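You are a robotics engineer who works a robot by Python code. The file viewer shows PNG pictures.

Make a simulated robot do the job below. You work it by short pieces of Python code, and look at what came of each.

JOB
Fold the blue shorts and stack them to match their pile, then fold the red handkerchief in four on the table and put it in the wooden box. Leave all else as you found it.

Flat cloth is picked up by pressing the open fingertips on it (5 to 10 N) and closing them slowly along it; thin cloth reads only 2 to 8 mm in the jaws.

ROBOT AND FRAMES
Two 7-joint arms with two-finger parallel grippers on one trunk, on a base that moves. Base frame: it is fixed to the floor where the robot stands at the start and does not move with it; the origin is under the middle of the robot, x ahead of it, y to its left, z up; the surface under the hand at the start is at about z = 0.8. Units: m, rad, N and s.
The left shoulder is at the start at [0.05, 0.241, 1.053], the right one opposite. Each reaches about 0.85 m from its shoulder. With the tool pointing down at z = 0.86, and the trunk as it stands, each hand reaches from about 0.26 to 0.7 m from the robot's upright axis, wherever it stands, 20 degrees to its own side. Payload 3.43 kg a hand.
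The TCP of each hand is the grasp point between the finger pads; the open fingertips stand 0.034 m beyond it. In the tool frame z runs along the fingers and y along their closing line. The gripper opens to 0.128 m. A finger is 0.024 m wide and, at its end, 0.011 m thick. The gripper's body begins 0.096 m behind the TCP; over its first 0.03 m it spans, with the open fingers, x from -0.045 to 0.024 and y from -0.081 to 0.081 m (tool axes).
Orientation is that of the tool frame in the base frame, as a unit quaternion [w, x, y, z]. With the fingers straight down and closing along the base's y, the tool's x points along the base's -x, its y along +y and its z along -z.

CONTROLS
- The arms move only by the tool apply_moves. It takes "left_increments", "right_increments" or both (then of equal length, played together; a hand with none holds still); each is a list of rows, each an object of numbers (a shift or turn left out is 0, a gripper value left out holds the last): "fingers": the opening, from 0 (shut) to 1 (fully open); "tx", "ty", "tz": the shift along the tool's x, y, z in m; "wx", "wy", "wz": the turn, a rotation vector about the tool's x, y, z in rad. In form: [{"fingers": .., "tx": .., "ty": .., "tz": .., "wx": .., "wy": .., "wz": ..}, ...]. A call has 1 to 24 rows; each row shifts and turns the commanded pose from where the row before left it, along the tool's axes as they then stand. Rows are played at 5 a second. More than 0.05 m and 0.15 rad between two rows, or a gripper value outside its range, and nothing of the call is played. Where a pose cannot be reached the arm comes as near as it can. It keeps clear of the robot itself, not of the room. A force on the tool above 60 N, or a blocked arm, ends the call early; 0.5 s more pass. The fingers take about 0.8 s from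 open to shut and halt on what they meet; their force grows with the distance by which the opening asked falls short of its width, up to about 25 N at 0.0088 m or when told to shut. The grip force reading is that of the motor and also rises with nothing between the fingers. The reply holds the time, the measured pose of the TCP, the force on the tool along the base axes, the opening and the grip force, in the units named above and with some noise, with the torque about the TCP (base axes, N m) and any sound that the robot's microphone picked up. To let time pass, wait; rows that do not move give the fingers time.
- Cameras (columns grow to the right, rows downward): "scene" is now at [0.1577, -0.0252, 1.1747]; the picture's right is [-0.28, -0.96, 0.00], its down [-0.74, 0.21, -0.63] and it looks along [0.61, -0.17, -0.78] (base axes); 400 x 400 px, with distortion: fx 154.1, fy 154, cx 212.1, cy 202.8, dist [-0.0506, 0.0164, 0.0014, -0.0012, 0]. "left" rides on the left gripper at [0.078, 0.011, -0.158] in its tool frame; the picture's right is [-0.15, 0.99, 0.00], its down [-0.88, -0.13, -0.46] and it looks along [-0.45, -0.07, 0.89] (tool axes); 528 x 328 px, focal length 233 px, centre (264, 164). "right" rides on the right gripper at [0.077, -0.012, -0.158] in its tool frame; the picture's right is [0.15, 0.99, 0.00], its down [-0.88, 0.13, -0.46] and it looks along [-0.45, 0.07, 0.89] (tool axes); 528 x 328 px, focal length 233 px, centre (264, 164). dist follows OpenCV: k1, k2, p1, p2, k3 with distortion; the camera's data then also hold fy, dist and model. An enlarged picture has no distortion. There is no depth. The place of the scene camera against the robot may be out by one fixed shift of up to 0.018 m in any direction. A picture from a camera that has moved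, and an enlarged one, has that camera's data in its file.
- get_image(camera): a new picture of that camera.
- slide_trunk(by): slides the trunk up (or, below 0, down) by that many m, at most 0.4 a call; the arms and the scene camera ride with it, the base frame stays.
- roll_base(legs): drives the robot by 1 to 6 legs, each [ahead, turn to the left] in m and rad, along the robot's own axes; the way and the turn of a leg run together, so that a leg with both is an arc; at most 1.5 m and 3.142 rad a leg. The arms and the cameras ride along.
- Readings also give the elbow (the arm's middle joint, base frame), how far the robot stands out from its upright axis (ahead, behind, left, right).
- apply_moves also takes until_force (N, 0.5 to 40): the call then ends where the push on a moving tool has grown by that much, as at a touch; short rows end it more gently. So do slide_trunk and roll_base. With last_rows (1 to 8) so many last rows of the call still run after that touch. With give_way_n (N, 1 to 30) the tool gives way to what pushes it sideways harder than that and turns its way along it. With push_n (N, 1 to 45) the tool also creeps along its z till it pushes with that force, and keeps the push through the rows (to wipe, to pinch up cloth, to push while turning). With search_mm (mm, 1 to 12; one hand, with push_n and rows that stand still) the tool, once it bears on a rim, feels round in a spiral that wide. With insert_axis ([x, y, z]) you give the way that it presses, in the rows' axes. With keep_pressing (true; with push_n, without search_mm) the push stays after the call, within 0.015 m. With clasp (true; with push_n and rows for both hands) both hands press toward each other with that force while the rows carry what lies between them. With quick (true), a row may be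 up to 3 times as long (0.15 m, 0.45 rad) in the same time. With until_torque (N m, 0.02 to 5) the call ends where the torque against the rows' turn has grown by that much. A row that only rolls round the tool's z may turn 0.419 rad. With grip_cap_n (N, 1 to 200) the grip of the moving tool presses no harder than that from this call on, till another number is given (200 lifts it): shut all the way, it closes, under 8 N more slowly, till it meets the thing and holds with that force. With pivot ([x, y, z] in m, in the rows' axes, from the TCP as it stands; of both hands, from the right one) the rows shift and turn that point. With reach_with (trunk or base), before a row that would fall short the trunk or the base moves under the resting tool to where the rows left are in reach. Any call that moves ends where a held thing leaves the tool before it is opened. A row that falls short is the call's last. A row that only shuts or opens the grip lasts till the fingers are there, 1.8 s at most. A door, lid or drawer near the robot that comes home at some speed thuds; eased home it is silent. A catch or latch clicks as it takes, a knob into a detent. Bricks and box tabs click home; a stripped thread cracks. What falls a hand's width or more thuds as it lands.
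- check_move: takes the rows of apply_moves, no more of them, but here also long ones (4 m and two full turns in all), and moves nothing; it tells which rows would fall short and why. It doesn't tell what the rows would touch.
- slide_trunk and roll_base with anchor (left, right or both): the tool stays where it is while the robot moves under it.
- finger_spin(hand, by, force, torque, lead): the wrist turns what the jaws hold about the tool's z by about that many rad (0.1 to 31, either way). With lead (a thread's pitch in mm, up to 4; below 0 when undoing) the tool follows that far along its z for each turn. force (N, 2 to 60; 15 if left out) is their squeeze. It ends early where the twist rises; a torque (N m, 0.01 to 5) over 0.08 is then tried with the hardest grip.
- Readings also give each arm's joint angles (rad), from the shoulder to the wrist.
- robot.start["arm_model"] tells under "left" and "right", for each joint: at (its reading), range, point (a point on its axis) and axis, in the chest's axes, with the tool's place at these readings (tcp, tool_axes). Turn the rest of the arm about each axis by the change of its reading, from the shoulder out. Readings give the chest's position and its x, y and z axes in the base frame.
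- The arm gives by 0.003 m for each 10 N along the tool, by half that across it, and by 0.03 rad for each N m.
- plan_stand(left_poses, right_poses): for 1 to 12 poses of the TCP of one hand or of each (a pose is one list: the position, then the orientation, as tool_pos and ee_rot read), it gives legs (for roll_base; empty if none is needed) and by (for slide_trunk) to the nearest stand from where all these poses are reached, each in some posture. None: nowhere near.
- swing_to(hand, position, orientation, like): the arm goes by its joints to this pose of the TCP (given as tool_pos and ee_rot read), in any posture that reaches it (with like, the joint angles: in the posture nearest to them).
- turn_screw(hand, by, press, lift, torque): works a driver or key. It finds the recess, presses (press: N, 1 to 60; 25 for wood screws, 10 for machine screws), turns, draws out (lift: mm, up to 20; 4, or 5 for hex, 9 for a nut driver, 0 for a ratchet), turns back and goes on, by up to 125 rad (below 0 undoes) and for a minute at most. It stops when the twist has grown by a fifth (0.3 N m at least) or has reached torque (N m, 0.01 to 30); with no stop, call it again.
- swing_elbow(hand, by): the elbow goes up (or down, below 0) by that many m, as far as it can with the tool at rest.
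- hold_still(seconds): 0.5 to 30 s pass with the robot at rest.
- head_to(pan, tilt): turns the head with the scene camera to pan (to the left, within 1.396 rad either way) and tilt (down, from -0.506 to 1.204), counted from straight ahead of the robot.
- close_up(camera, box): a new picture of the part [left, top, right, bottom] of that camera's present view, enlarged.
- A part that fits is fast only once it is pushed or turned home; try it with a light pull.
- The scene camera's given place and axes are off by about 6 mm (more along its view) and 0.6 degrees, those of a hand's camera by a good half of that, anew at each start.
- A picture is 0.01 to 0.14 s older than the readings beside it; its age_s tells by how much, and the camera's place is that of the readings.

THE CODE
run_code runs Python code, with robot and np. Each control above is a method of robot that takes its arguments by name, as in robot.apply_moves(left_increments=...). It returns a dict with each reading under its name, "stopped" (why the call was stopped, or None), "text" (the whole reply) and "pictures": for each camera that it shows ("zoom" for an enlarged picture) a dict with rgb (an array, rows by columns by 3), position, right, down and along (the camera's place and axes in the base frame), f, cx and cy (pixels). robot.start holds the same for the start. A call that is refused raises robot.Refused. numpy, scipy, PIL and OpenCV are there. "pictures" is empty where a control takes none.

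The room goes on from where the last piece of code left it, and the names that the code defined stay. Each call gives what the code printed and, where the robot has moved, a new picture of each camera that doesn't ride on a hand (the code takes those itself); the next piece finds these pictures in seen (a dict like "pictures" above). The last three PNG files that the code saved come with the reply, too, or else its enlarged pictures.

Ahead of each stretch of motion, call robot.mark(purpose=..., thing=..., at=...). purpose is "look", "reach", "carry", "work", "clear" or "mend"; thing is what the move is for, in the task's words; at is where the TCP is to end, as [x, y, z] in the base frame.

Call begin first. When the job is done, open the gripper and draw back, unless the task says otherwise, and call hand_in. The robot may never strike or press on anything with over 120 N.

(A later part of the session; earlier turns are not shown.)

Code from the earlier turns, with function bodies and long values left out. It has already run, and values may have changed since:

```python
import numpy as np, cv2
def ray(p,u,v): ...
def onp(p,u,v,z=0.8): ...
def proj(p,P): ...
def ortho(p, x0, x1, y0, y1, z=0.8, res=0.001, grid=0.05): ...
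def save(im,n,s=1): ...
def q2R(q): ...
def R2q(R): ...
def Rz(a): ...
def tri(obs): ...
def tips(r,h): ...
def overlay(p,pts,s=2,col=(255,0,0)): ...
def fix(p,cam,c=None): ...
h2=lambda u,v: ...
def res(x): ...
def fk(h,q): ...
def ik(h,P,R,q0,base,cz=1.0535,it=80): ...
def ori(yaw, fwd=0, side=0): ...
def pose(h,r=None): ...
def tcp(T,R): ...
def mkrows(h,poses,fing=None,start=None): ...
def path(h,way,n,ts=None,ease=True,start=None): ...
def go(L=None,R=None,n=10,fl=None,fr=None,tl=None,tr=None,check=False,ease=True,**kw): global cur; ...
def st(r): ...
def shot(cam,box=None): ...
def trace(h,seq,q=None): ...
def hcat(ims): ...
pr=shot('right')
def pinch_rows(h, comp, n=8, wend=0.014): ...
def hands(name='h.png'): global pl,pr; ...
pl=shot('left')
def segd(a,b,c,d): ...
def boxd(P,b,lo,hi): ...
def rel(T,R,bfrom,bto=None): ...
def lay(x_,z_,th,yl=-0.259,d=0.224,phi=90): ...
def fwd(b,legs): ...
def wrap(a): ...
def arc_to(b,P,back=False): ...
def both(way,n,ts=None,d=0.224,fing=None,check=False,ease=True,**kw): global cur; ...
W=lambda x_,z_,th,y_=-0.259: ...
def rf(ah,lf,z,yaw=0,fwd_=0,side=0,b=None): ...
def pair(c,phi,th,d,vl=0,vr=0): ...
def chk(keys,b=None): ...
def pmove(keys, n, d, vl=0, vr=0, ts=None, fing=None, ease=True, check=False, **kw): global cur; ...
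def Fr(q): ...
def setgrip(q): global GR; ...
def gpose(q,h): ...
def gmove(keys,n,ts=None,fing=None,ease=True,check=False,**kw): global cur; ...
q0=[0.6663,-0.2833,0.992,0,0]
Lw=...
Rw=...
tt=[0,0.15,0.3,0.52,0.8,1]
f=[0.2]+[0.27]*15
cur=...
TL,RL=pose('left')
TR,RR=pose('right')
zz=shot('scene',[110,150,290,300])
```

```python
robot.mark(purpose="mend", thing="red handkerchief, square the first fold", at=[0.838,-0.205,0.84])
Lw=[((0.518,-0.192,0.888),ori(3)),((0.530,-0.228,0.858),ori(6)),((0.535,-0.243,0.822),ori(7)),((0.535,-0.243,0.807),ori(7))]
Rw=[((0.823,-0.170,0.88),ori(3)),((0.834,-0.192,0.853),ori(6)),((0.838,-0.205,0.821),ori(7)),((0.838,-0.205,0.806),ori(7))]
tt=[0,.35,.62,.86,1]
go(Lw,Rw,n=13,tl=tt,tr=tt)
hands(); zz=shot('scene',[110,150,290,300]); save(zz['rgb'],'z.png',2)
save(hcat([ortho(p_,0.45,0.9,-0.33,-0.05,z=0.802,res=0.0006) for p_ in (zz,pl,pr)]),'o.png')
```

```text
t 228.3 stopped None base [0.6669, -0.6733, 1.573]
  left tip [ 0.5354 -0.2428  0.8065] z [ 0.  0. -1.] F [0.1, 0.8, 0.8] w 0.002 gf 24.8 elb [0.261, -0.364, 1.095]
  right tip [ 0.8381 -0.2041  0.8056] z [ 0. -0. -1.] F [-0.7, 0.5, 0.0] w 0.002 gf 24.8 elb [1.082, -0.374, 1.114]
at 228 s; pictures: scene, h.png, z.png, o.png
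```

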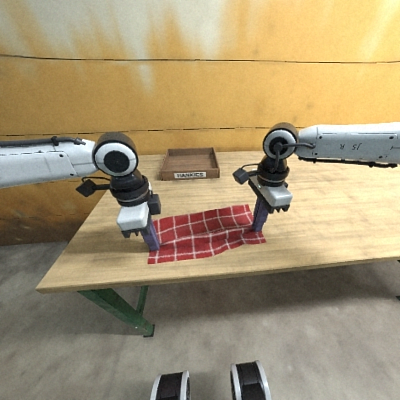

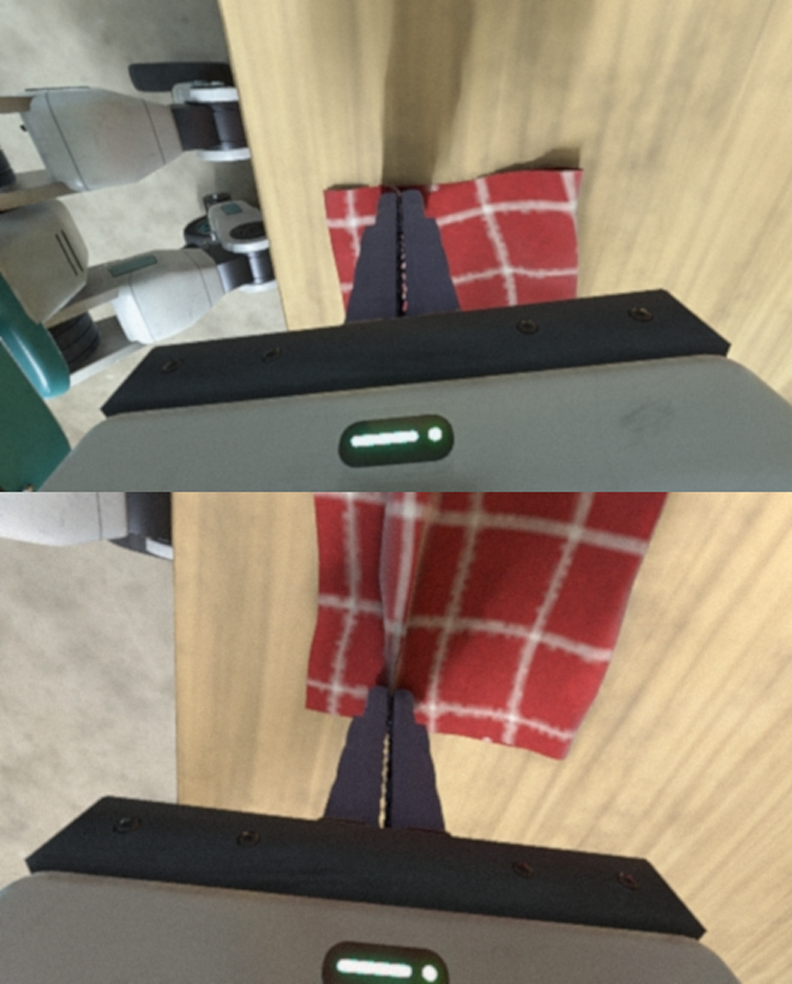

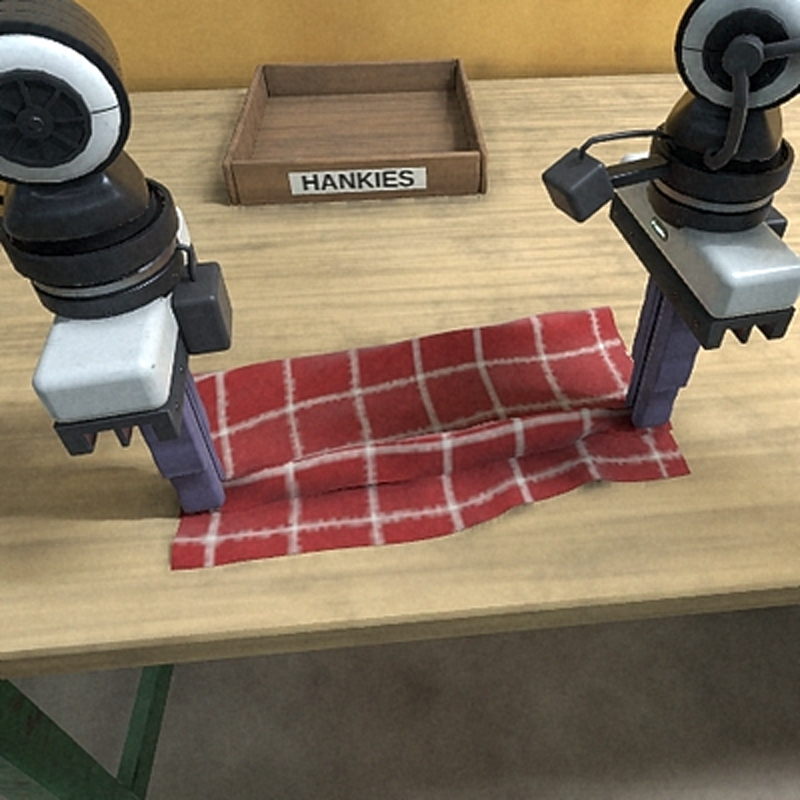

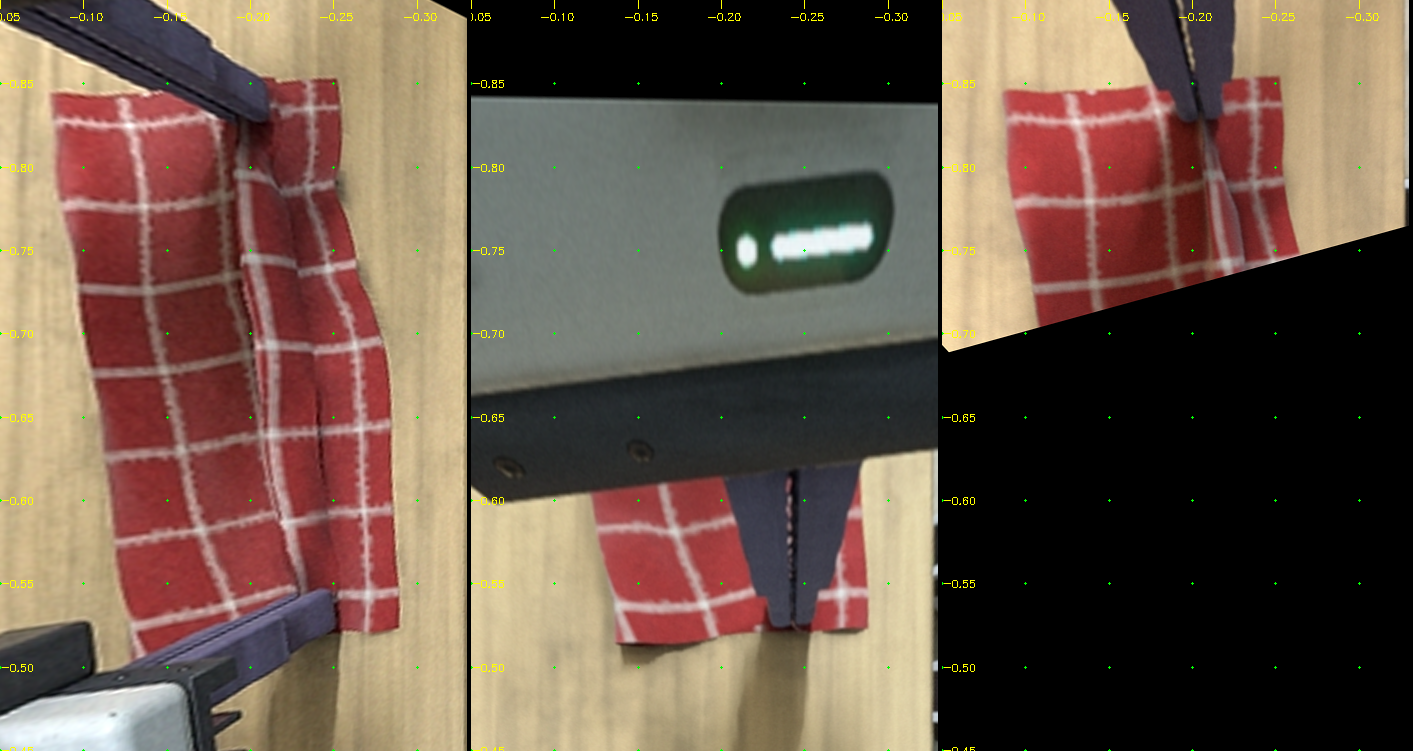

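```python
TL,RL=pose('left'); TR,RR=pose('right')
ws=[0.002,0.012,0.022,0.032,0.04,0.04]
def opn(T,R,z):
    return [(np.array([T[0],T[1],z])-R[:,1]*(w-0.002)/2,R) for w in ws]
fg=[0.0]+[w/0.128 for w in ws[1:]]
cur=robot.apply_moves(left_increments=mkrows('left',opn(TL,RL,0.8024),fg),right_increments=mkrows('right',opn(TR,RR,0.8016),fg)); st(cur)
hands(); zz=shot('scene',[110,150,290,300]); save(zz['rgb'],'z.png',2)
```

```text
t 229.7 stopped None base [0.6669, -0.6733, 1.573]
  left tip [ 0.5376 -0.2612  0.8034] z [ 0.    0.01 -1.  ] F [2.1, 1.7, 2.3] w 0.0403 gf 0.5 elb [0.256, -0.367, 1.094]
  right tip [ 0.8398 -0.2232  0.8023] z [ 0.    0.01 -1.  ] F [-0.1, 0.5, 0.9] w 0.0397 gf 0.1 elb [1.093, -0.381, 1.113]
at 230 s; pictures: scene, h.png, z.png
```

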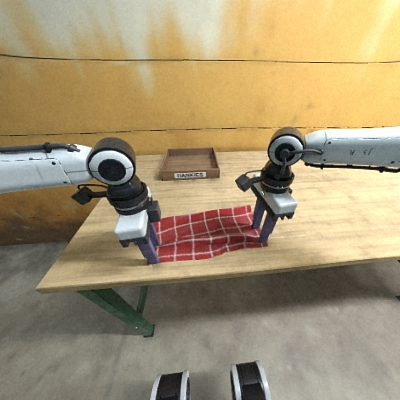

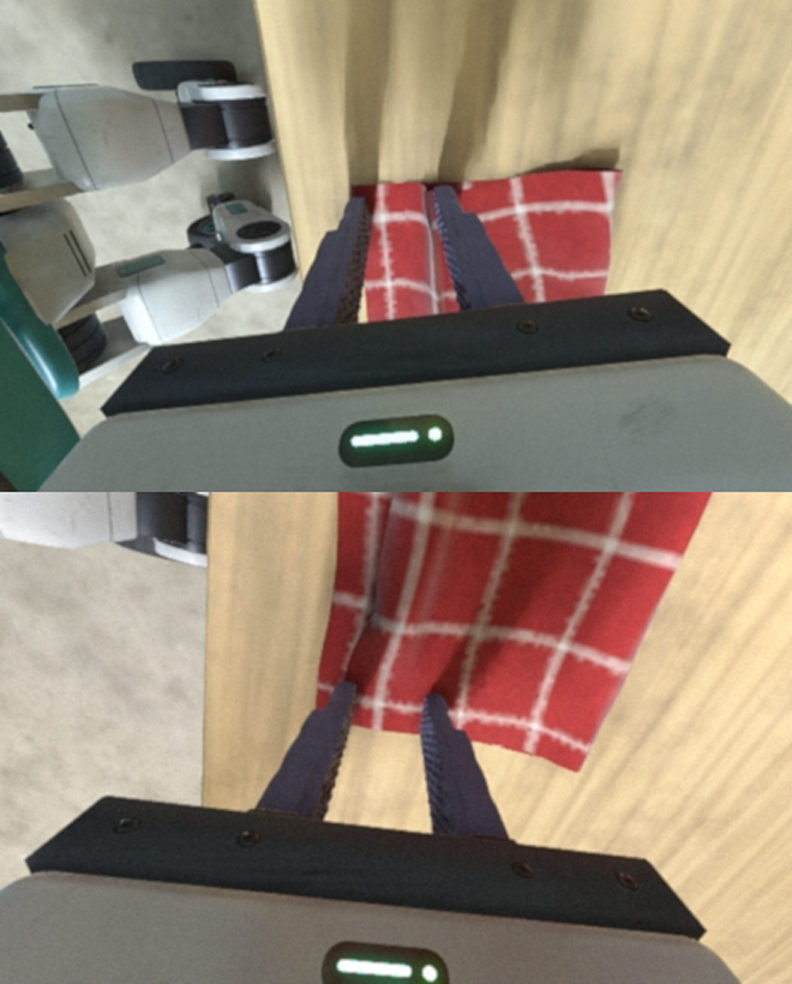

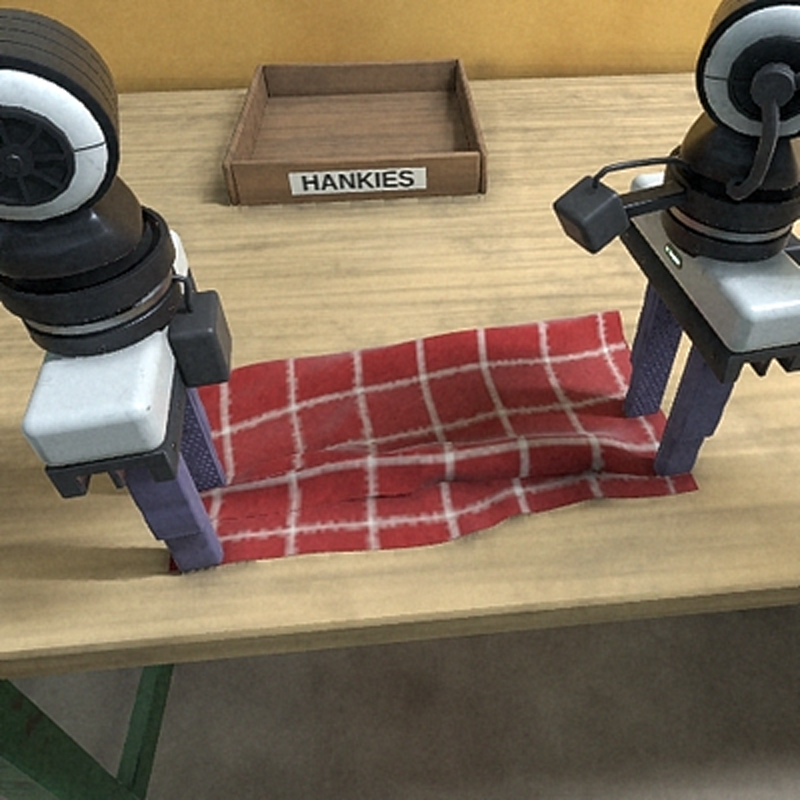

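```python
a_=shot('left',[215,95,345,215]); b_=shot('right',[190,30,350,180]); c_=shot('scene',[140,220,275,290])
save(a_['rgb'],'a.png',1.5); save(b_['rgb'],'b.png',1.5); save(c_['rgb'],'c.png',2.5)
```

```text
at 230 s; pictures: a.png, b.png, c.png
```

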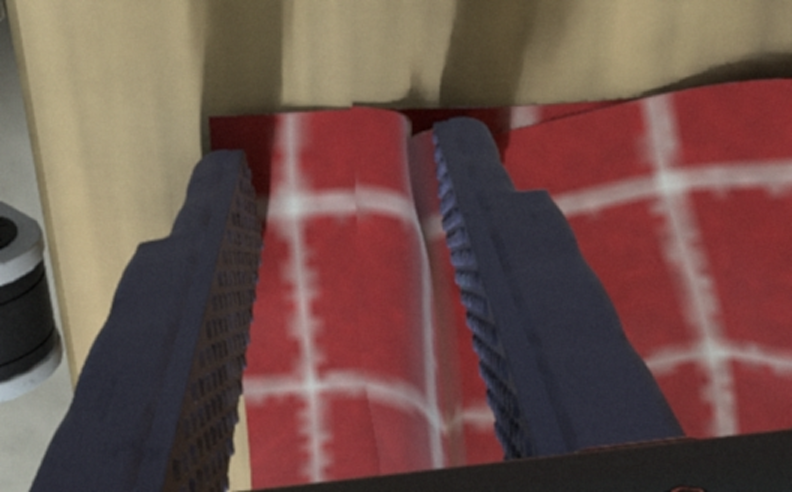

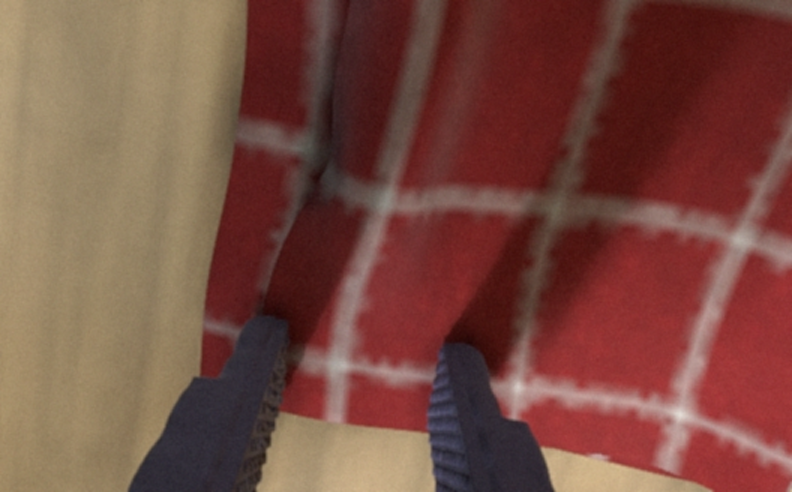

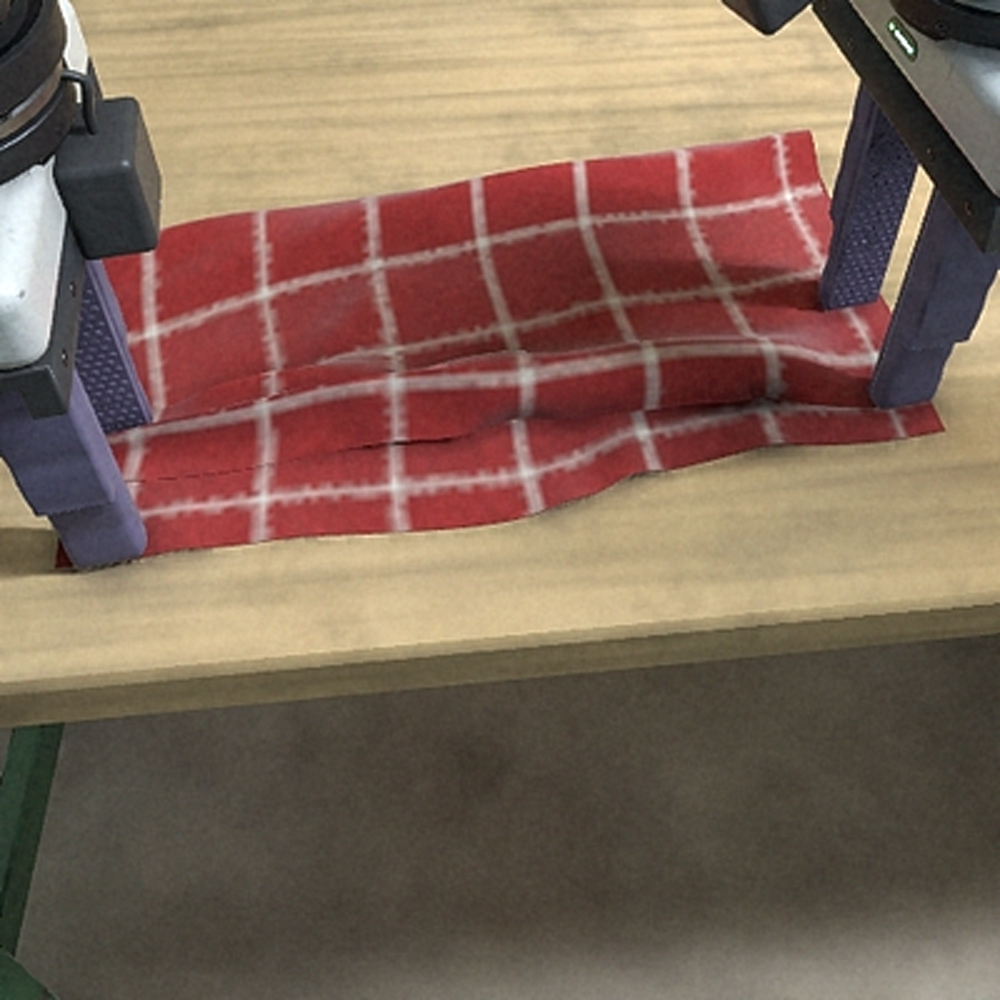

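```python
robot.mark(purpose="mend", thing="red handkerchief, smooth the top edge", at=[0.54,-0.285,0.87])
TL,RL=pose('left'); TR,RR=pose('right'); e=-RL[:,1]; e[2]=0
P=lambda o,z_:(np.array([TL[0],TL[1],z_])+e*o,RL)
psL=[P(0,0.812),P(0.003,0.822),P(0.010,0.821),P(0.013,0.812),P(0.017,0.806),P(0.021,0.8035),P(0.027,0.803),P(0.031,0.8035),P(0.033,0.815),P(0.033,0.84)]
psR=[(TR+[0,0,dz],RR) for dz in (0.004,0.01,0.018,0.026,0.033,0.04,0.046,0.05,0.053,0.055)]
cur=robot.apply_moves(left_increments=mkrows('left',psL),right_increments=mkrows('right',psR)); st(cur)
hands(); zz=shot('scene',[130,180,290,300]); save(zz['rgb'],'z.png',2.2)
save(hcat([ortho(p_,0.45,0.9,-0.33,-0.05,z=0.802,res=0.0006) for p_ in (zz,pl,pr)]),'o.png')
```

```text
t 232.1 stopped None base [0.6669, -0.6734, 1.573]
  left tip [ 0.5412 -0.2943  0.8392] z [-0.  0. -1.] F [1.5, 0.3, -0.5] w 0.04 gf 0.0 elb [0.251, -0.374, 1.113]
  right tip [ 0.8399 -0.2234  0.8565] z [ 0.  0. -1.] F [-0.6, 0.8, -1.0] w 0.0397 gf 0.2 elb [1.092, -0.387, 1.134]
at 232 s; pictures: scene, h.png, z.png, o.png
```

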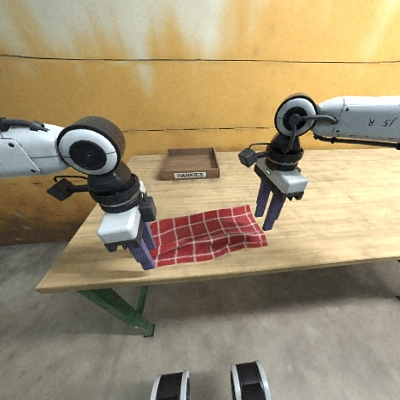

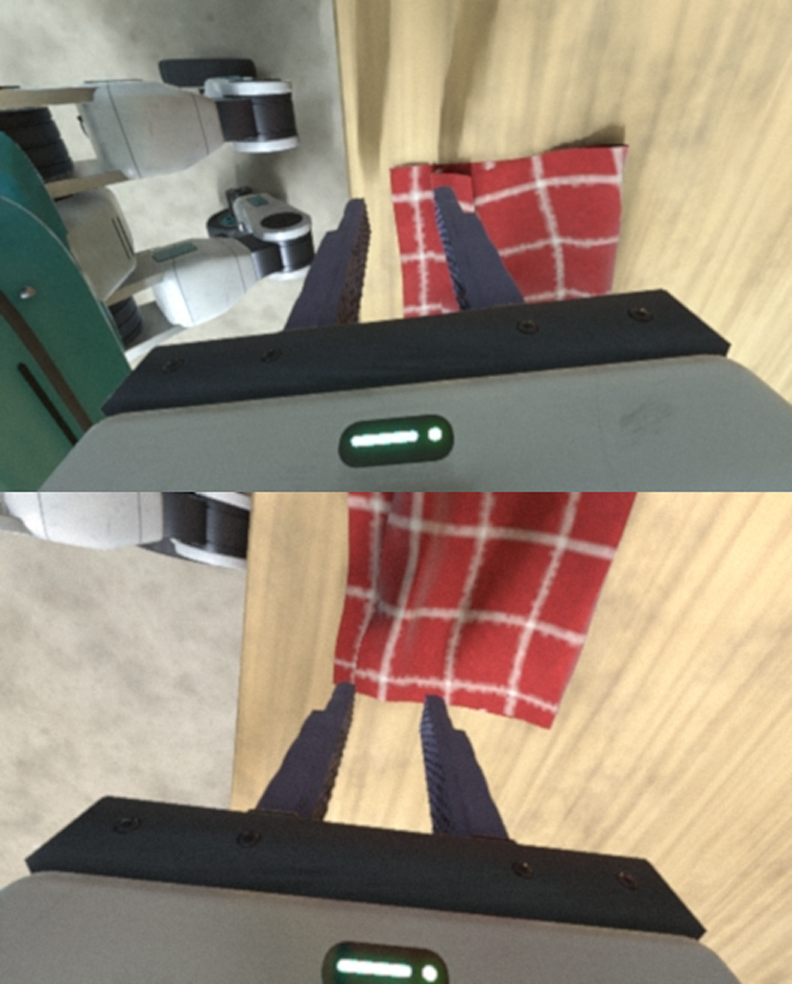

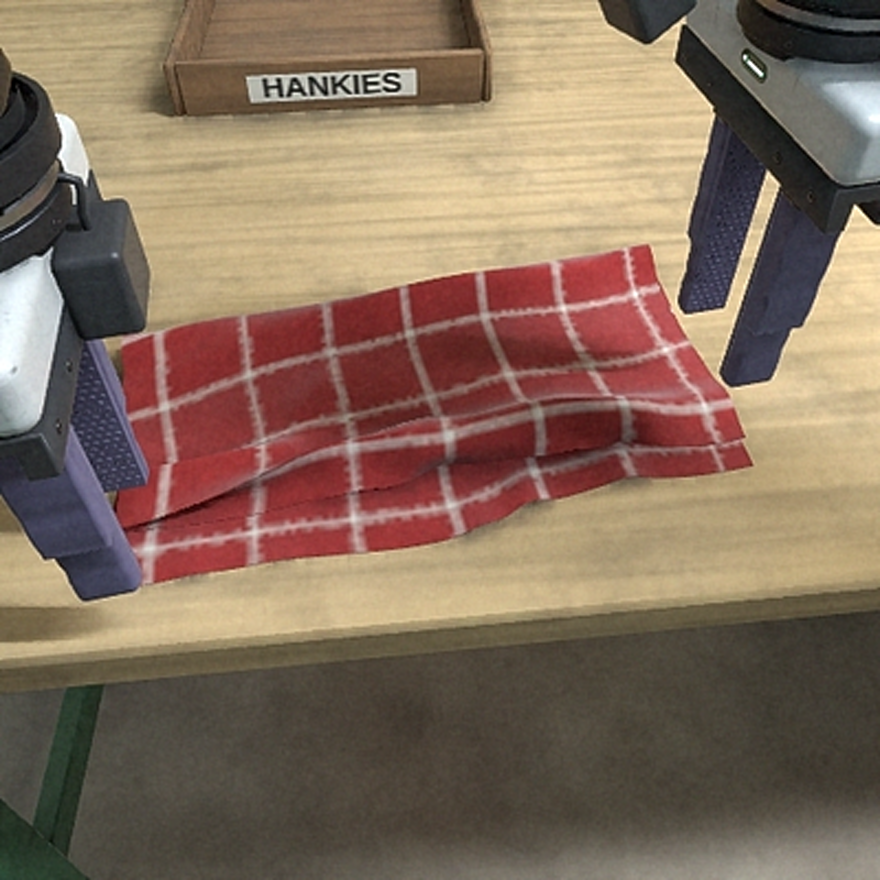

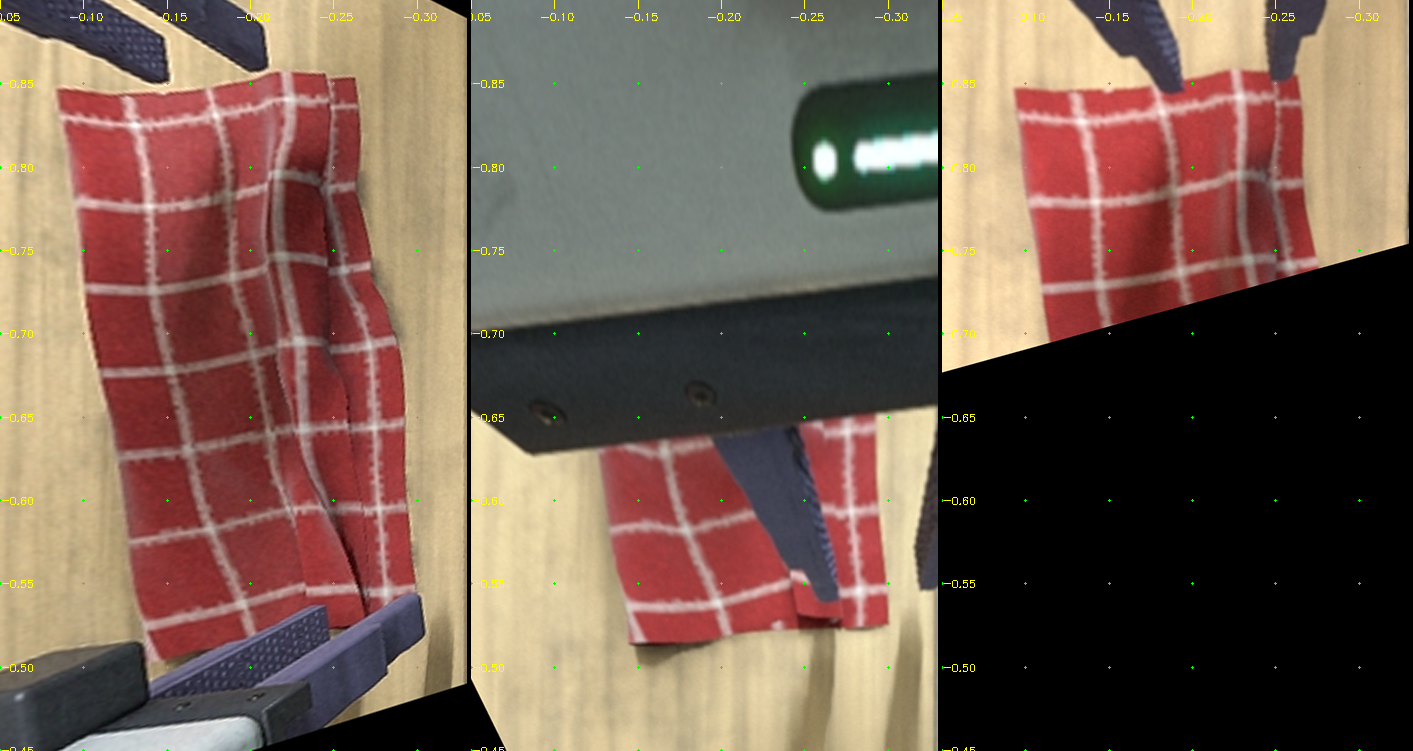

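```python
robot.mark(purpose="reach", thing="red handkerchief, second fold line", at=[0.678,-0.13,0.84])
kL=((0.692,-0.270,0.835),ori(96,23)); kR=((0.678,-0.133,0.832),ori(96,-6))
Lw=[((0.61,-0.295,0.868),ori(52,12)),kL]; Rw=[((0.77,-0.155,0.875),ori(52,-3)),kR]
go(Lw,Rw,n=17,fl=0.046/0.128,fr=0.046/0.128,check=True)
def pr2(c,phi,th): return pair(c,phi,th,0.138,23,6)
chk([(Lw[0],Rw[0]),(kL,kR),pr2((0.685,-0.2,0.806),96,0),pr2((0.685,-0.2,0.88),96,0),pr2((0.685,-0.19,0.95),90,0),pr2((0.68,-0.14,0.975),50,15),pr2((0.65,-0.02,0.975),0,40),pr2((0.65,-0.21,0.822),0,40),pr2((0.65,-0.245,0.83),0,28)])
```

```text
every row is in reach
every row is in reach
at 232 s; pictures: scene
```

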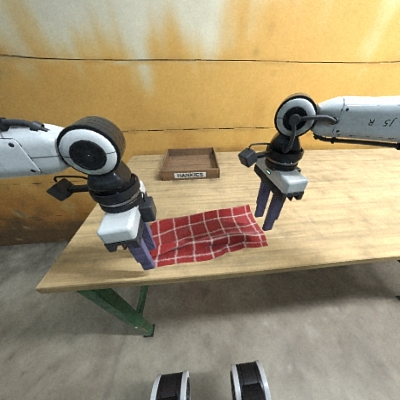

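```python
go(Lw,Rw,n=17,fl=0.046/0.128,fr=0.046/0.128)
hands()
save(hcat([ortho(pl,0.48,0.88,-0.33,-0.05,z=0.802,res=0.0006),ortho(pr,0.48,0.88,-0.33,-0.05,z=0.802,res=0.0006)]),'o.png')
```

```text
t 236.0 stopped None base [0.6668, -0.6733, 1.573]
  left tip [ 0.6922 -0.269   0.835 ] z [-0.04  0.39 -0.92] F [1.4, 1.3, -0.9] w 0.0461 gf 0.0 elb [0.414, -0.331, 1.155]
  right tip [ 0.6781 -0.1337  0.8324] z [ 0.01 -0.1  -0.99] F [1.0, 0.3, 0.1] w 0.0458 gf 0.0 elb [0.89, -0.315, 1.093]
at 236 s; pictures: scene, h.png, o.png
```

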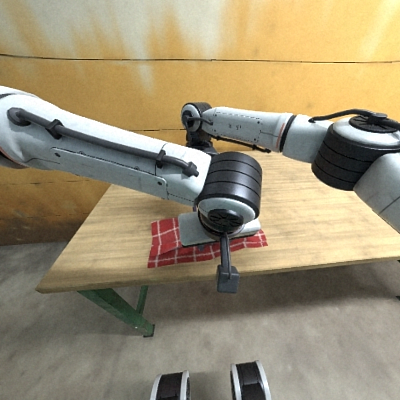

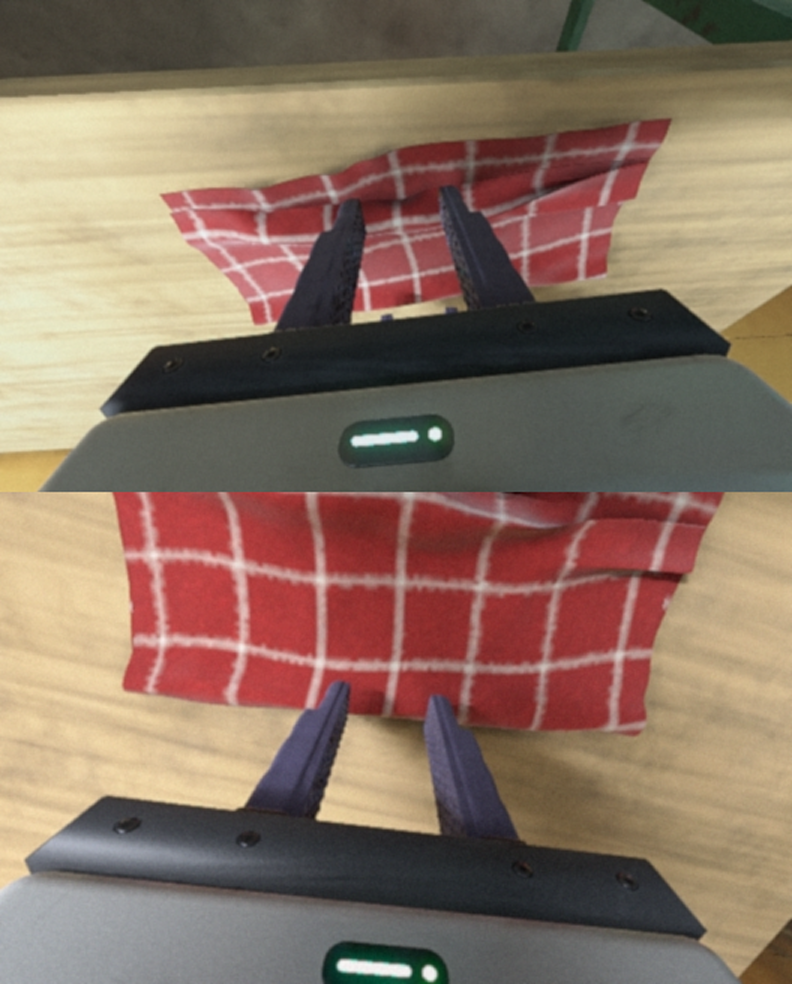

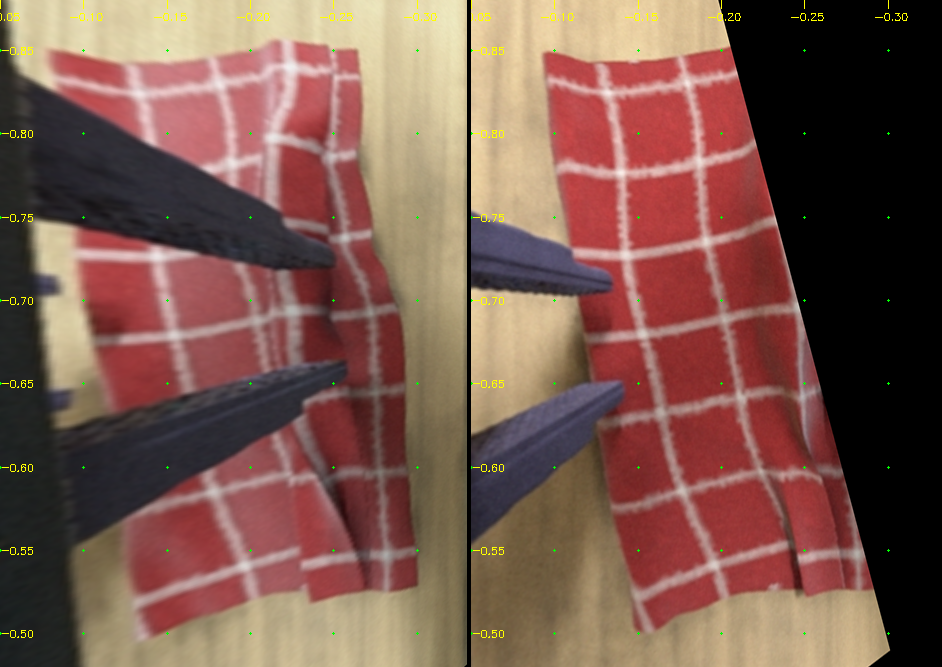

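```python
go([((0.692,-0.267,0.811),kL[1])],[((0.679,-0.137,0.807),kR[1])],n=4)
cur=robot.apply_moves(left_increments=[{}]*4,right_increments=[{}]*4,push_n=7); st(cur)
hands('h0.png')
cur=robot.apply_moves(left_increments=pinch_rows('left',0,n=5,wend=0.017)[:-1],right_increments=pinch_rows('right',0,n=5,wend=0.017)[:-1],push_n=7); st(cur)
hands()
save(hcat([ortho(pl,0.48,0.88,-0.33,-0.05,z=0.802,res=0.0006),ortho(pr,0.48,0.88,-0.33,-0.05,z=0.802,res=0.0006)]),'o.png')
```

```text
t 237.3 stopped None base [0.6669, -0.6734, 1.573]
  left tip [ 0.6914 -0.2669  0.8115] z [-0.04  0.39 -0.92] F [1.6, 1.0, 1.2] w 0.0461 gf 0.1 elb [0.417, -0.328, 1.147]
  right tip [ 0.6788 -0.1372  0.8066] z [ 0.01 -0.1  -0.99] F [-0.2, -0.3, 0.0] w 0.0458 gf 0.0 elb [0.896, -0.313, 1.081]
t 238.4 stopped None base [0.6669, -0.6733, 1.573]
  left tip [ 0.6918 -0.2653  0.8068] z [-0.05  0.39 -0.92] F [1.2, 0.3, 2.7] w 0.0461 gf 0.0 elb [0.42, -0.327, 1.144]
  right tip [ 0.6785 -0.1371  0.8026] z [ 0.01 -0.1  -0.99] F [0.4, -0.5, 8.1] w 0.0458 gf 0.0 elb [0.896, -0.313, 1.079]
t 245.8 stopped None base [0.6669, -0.6733, 1.573]
  left tip [ 0.6918 -0.2642  0.8065] z [-0.04  0.39 -0.92] F [2.2, 0.2, 6.8] w 0.0084 gf 2.3 elb [0.418, -0.327, 1.143]
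  right tip [ 0.6796 -0.1372  0.8028] z [ 0.01 -0.1  -0.99] F [1.0, -0.4, 7.3] w 0.0017 gf 8.7 elb [0.898, -0.313, 1.078]
at 246 s; pictures: scene, h0.png, h.png, o.png
```

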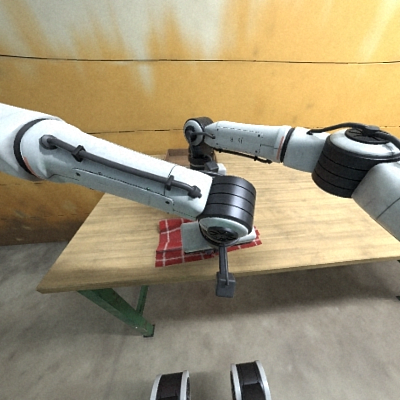

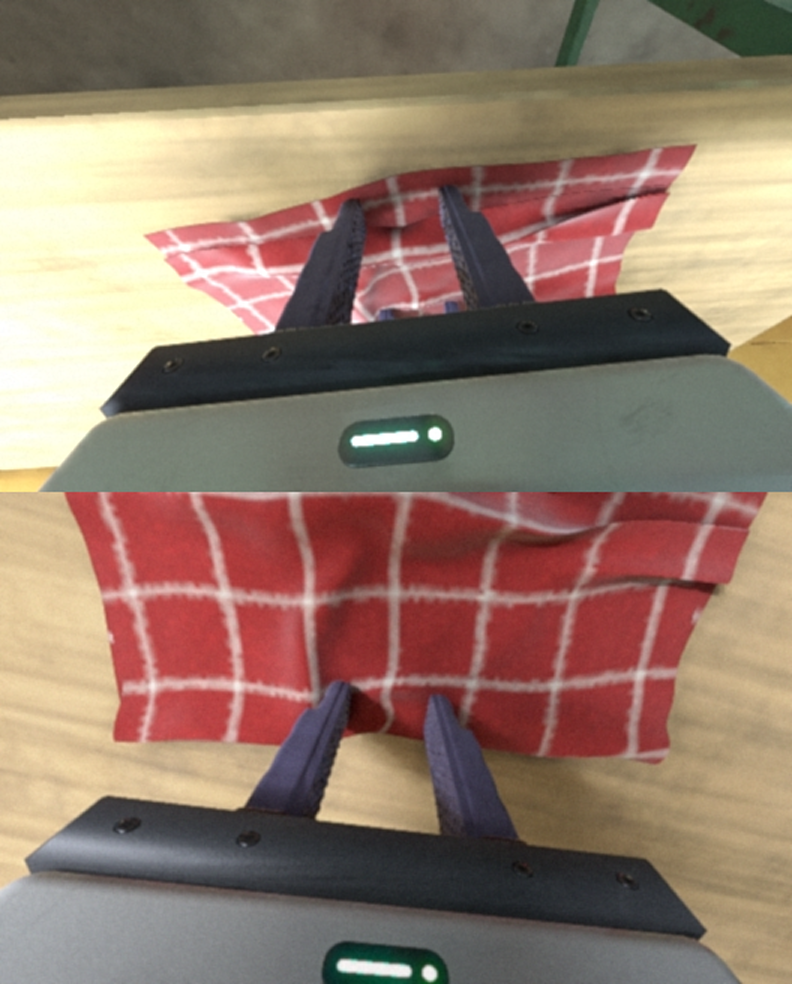

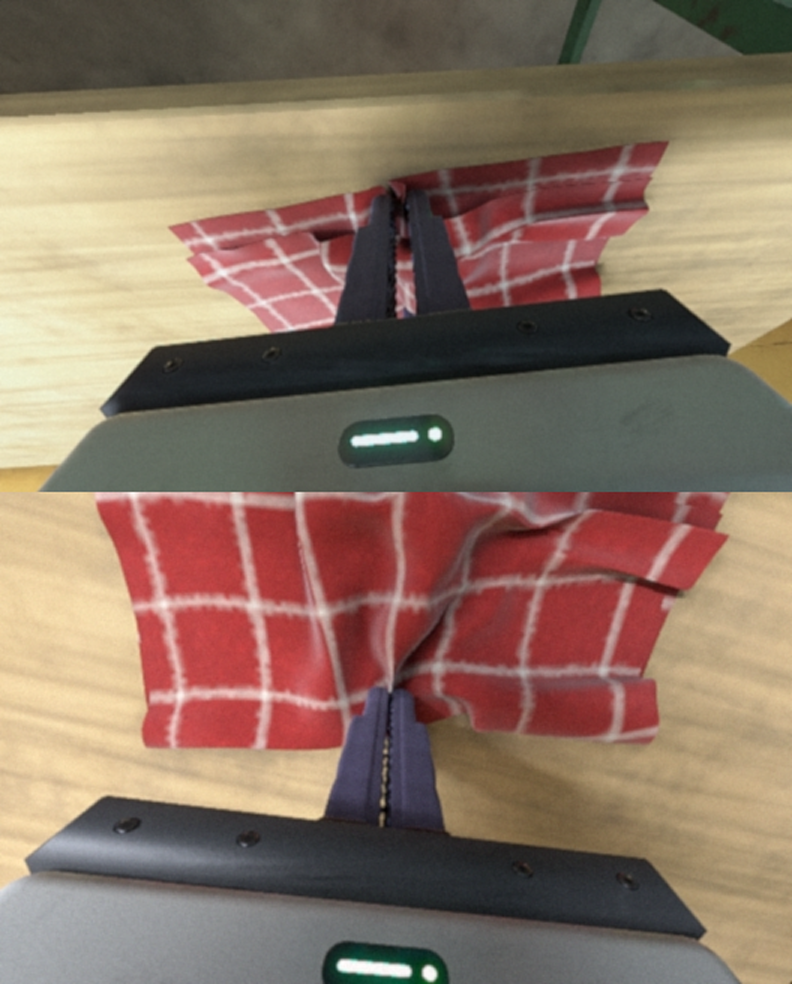

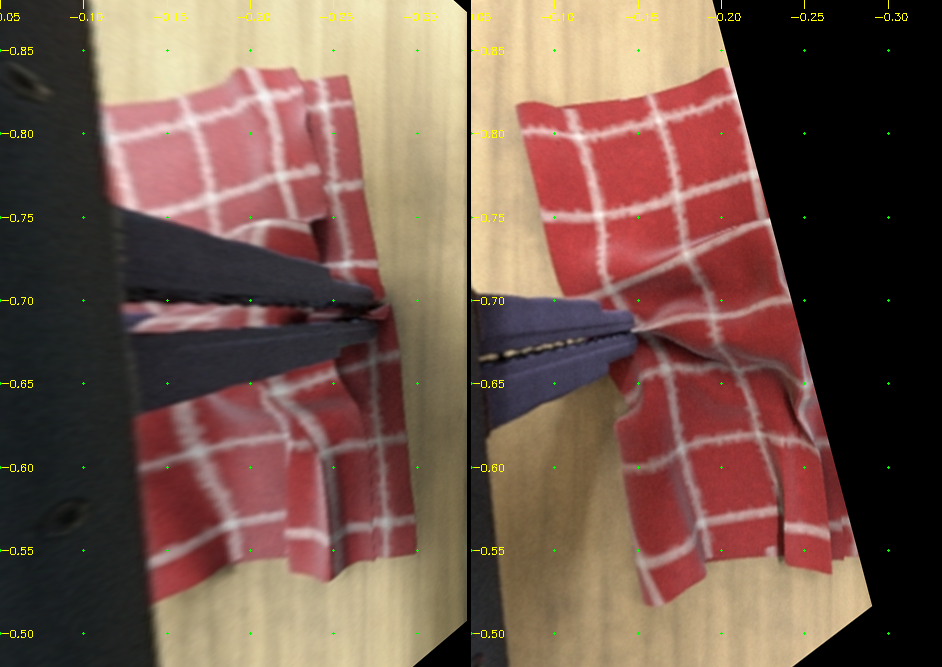

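```python
cur=robot.apply_moves(left_increments=[dict(fingers=0)],grip_cap_n=24); st(cur)
a_=shot('left',[215,95,325,215]); save(a_['rgb'],'a.png',1.5)
```

```text
t 246.1 stopped None base [0.6669, -0.6733, 1.573]
  left tip [ 0.6918 -0.2642  0.8065] z [-0.04  0.39 -0.92] F [2.1, 0.2, 6.8] w 0.0084 gf 2.7 elb [0.418, -0.327, 1.143]
  right tip [ 0.6796 -0.1372  0.8028] z [ 0.01 -0.1  -0.99] F [0.9, -0.4, 7.2] w 0.0017 gf 8.8 elb [0.898, -0.313, 1.078]
at 246 s; pictures: scene, a.png
```

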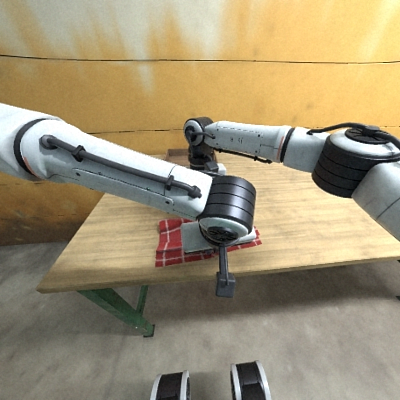

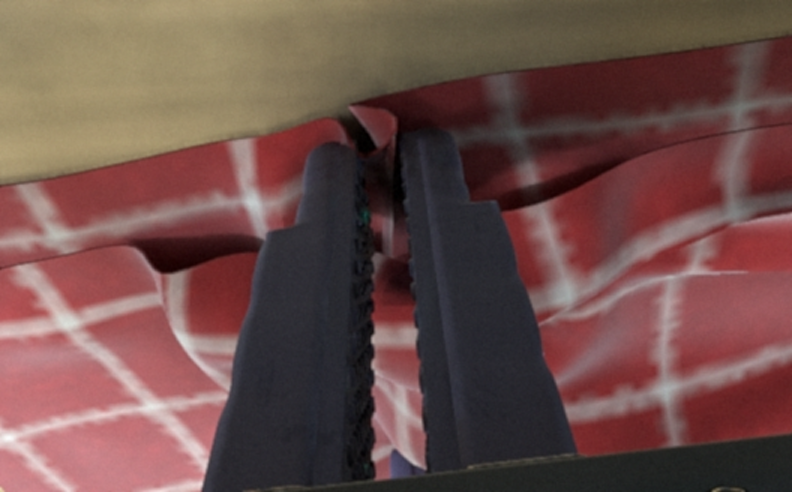

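```python
cur=robot.apply_moves(left_increments=[dict(tz=-0.0025,fingers=0),dict(fingers=0),dict(fingers=0)],right_increments=[dict(tz=-0.0025,fingers=0),dict(fingers=0),dict(fingers=0)],grip_cap_n=200); st(cur)
```

```text
t 247.2 stopped None base [0.6669, -0.6733, 1.573]
  left tip [ 0.6922 -0.2643  0.8069] z [-0.04  0.39 -0.92] F [1.7, 1.1, 3.9] w 0.0023 gf 15.4 elb [0.419, -0.327, 1.143]
  right tip [ 0.6792 -0.1373  0.803 ] z [ 0.01 -0.11 -0.99] F [0.2, 0.1, 1.6] w 0.0017 gf 9.3 elb [0.897, -0.313, 1.078]
at 247 s; pictures: scene
```

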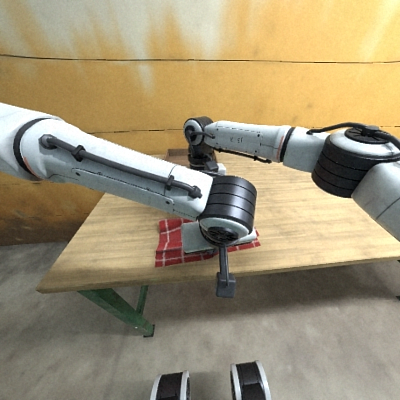

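```python
q0=[0.6857,-0.2008,0.803,96,0]; setgrip(q0)
robot.mark(purpose="work", thing="red handkerchief, second fold", at=[0.685,-0.115,1.0])
if gmove([q0,[0.6857,-0.20,0.88,96,0],[0.686,-0.19,0.945,91,0],[0.686,-0.178,0.982,80,2]],14,fing=[0]*14):
    hands(); zz=shot('scene',[135,150,275,290]); save(zz['rgb'],'z.png',2)
```

```text
every row is in reach
t 250.3 stopped None base [0.6669, -0.6733, 1.573]
  left tip [ 0.675  -0.2406  0.9845] z [ 0.03  0.39 -0.92] F [2.3, 0.8, -1.5] w 0.0023 gf 15.0 elb [0.366, -0.36, 1.205]
  right tip [ 0.697  -0.1153  0.9807] z [-0.06 -0.1  -0.99] F [-0.7, 0.0, -0.5] w 0.0017 gf 8.2 elb [0.858, -0.335, 1.159]
at 251 s; pictures: scene, h.png, z.png
```

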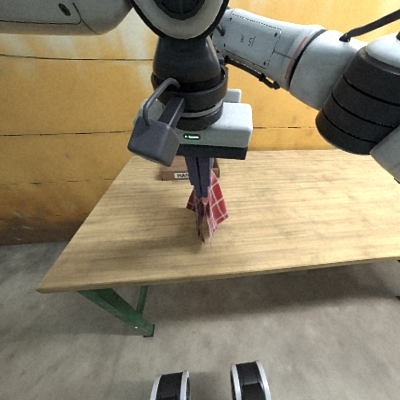

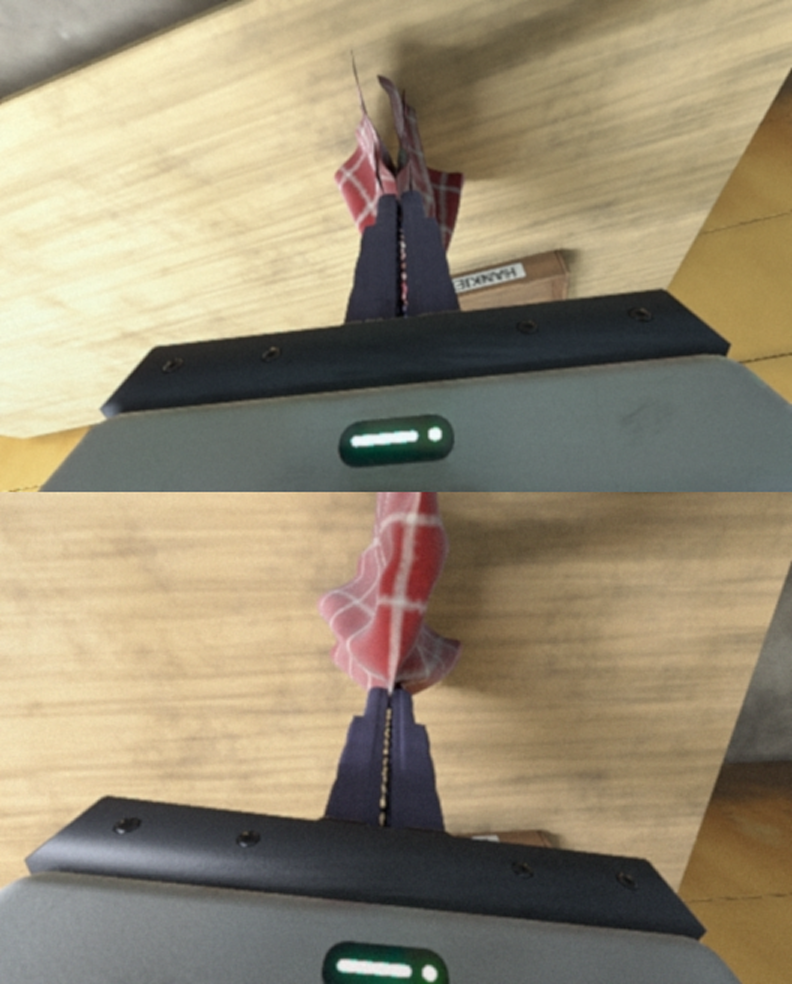

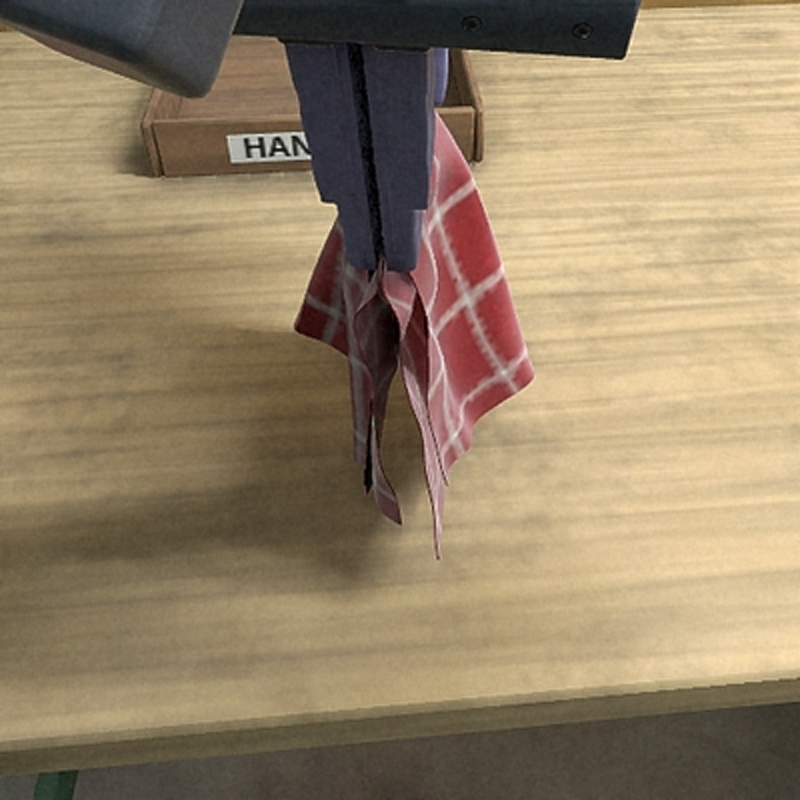

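```python
GR['left']=(GR['left'][0]+[-0.002,0,0],GR['left'][1]); GR['right']=(GR['right'][0]+[0.002,0,0],GR['right'][1])
robot.mark(purpose="work", thing="red handkerchief, second fold", at=[0.72,-0.01,1.0])
if gmove([[0.686,-0.178,0.981,80,2],[0.675,-0.11,0.985,42,18],[0.65,0.01,0.98,0,42]],20):
    hands(); zz=shot('scene',[130,100,250,220]); save(zz['rgb'],'z.png',2)
```

```text
every row is in reach
t 255.8 stopped None base [0.6669, -0.6733, 1.573]
  left tip [0.5849 0.0078 0.9825] z [ 0.4   0.61 -0.69] F [1.8, -1.2, 0.2] w 0.0023 gf 14.9 elb [0.267, -0.363, 1.109]
  right tip [0.7158 0.0097 0.9797] z [-0.11  0.67 -0.73] F [0.8, -1.8, -0.2] w 0.0017 gf 8.8 elb [0.99, -0.345, 1.164]
at 257 s; pictures: scene, h.png, z.png
```

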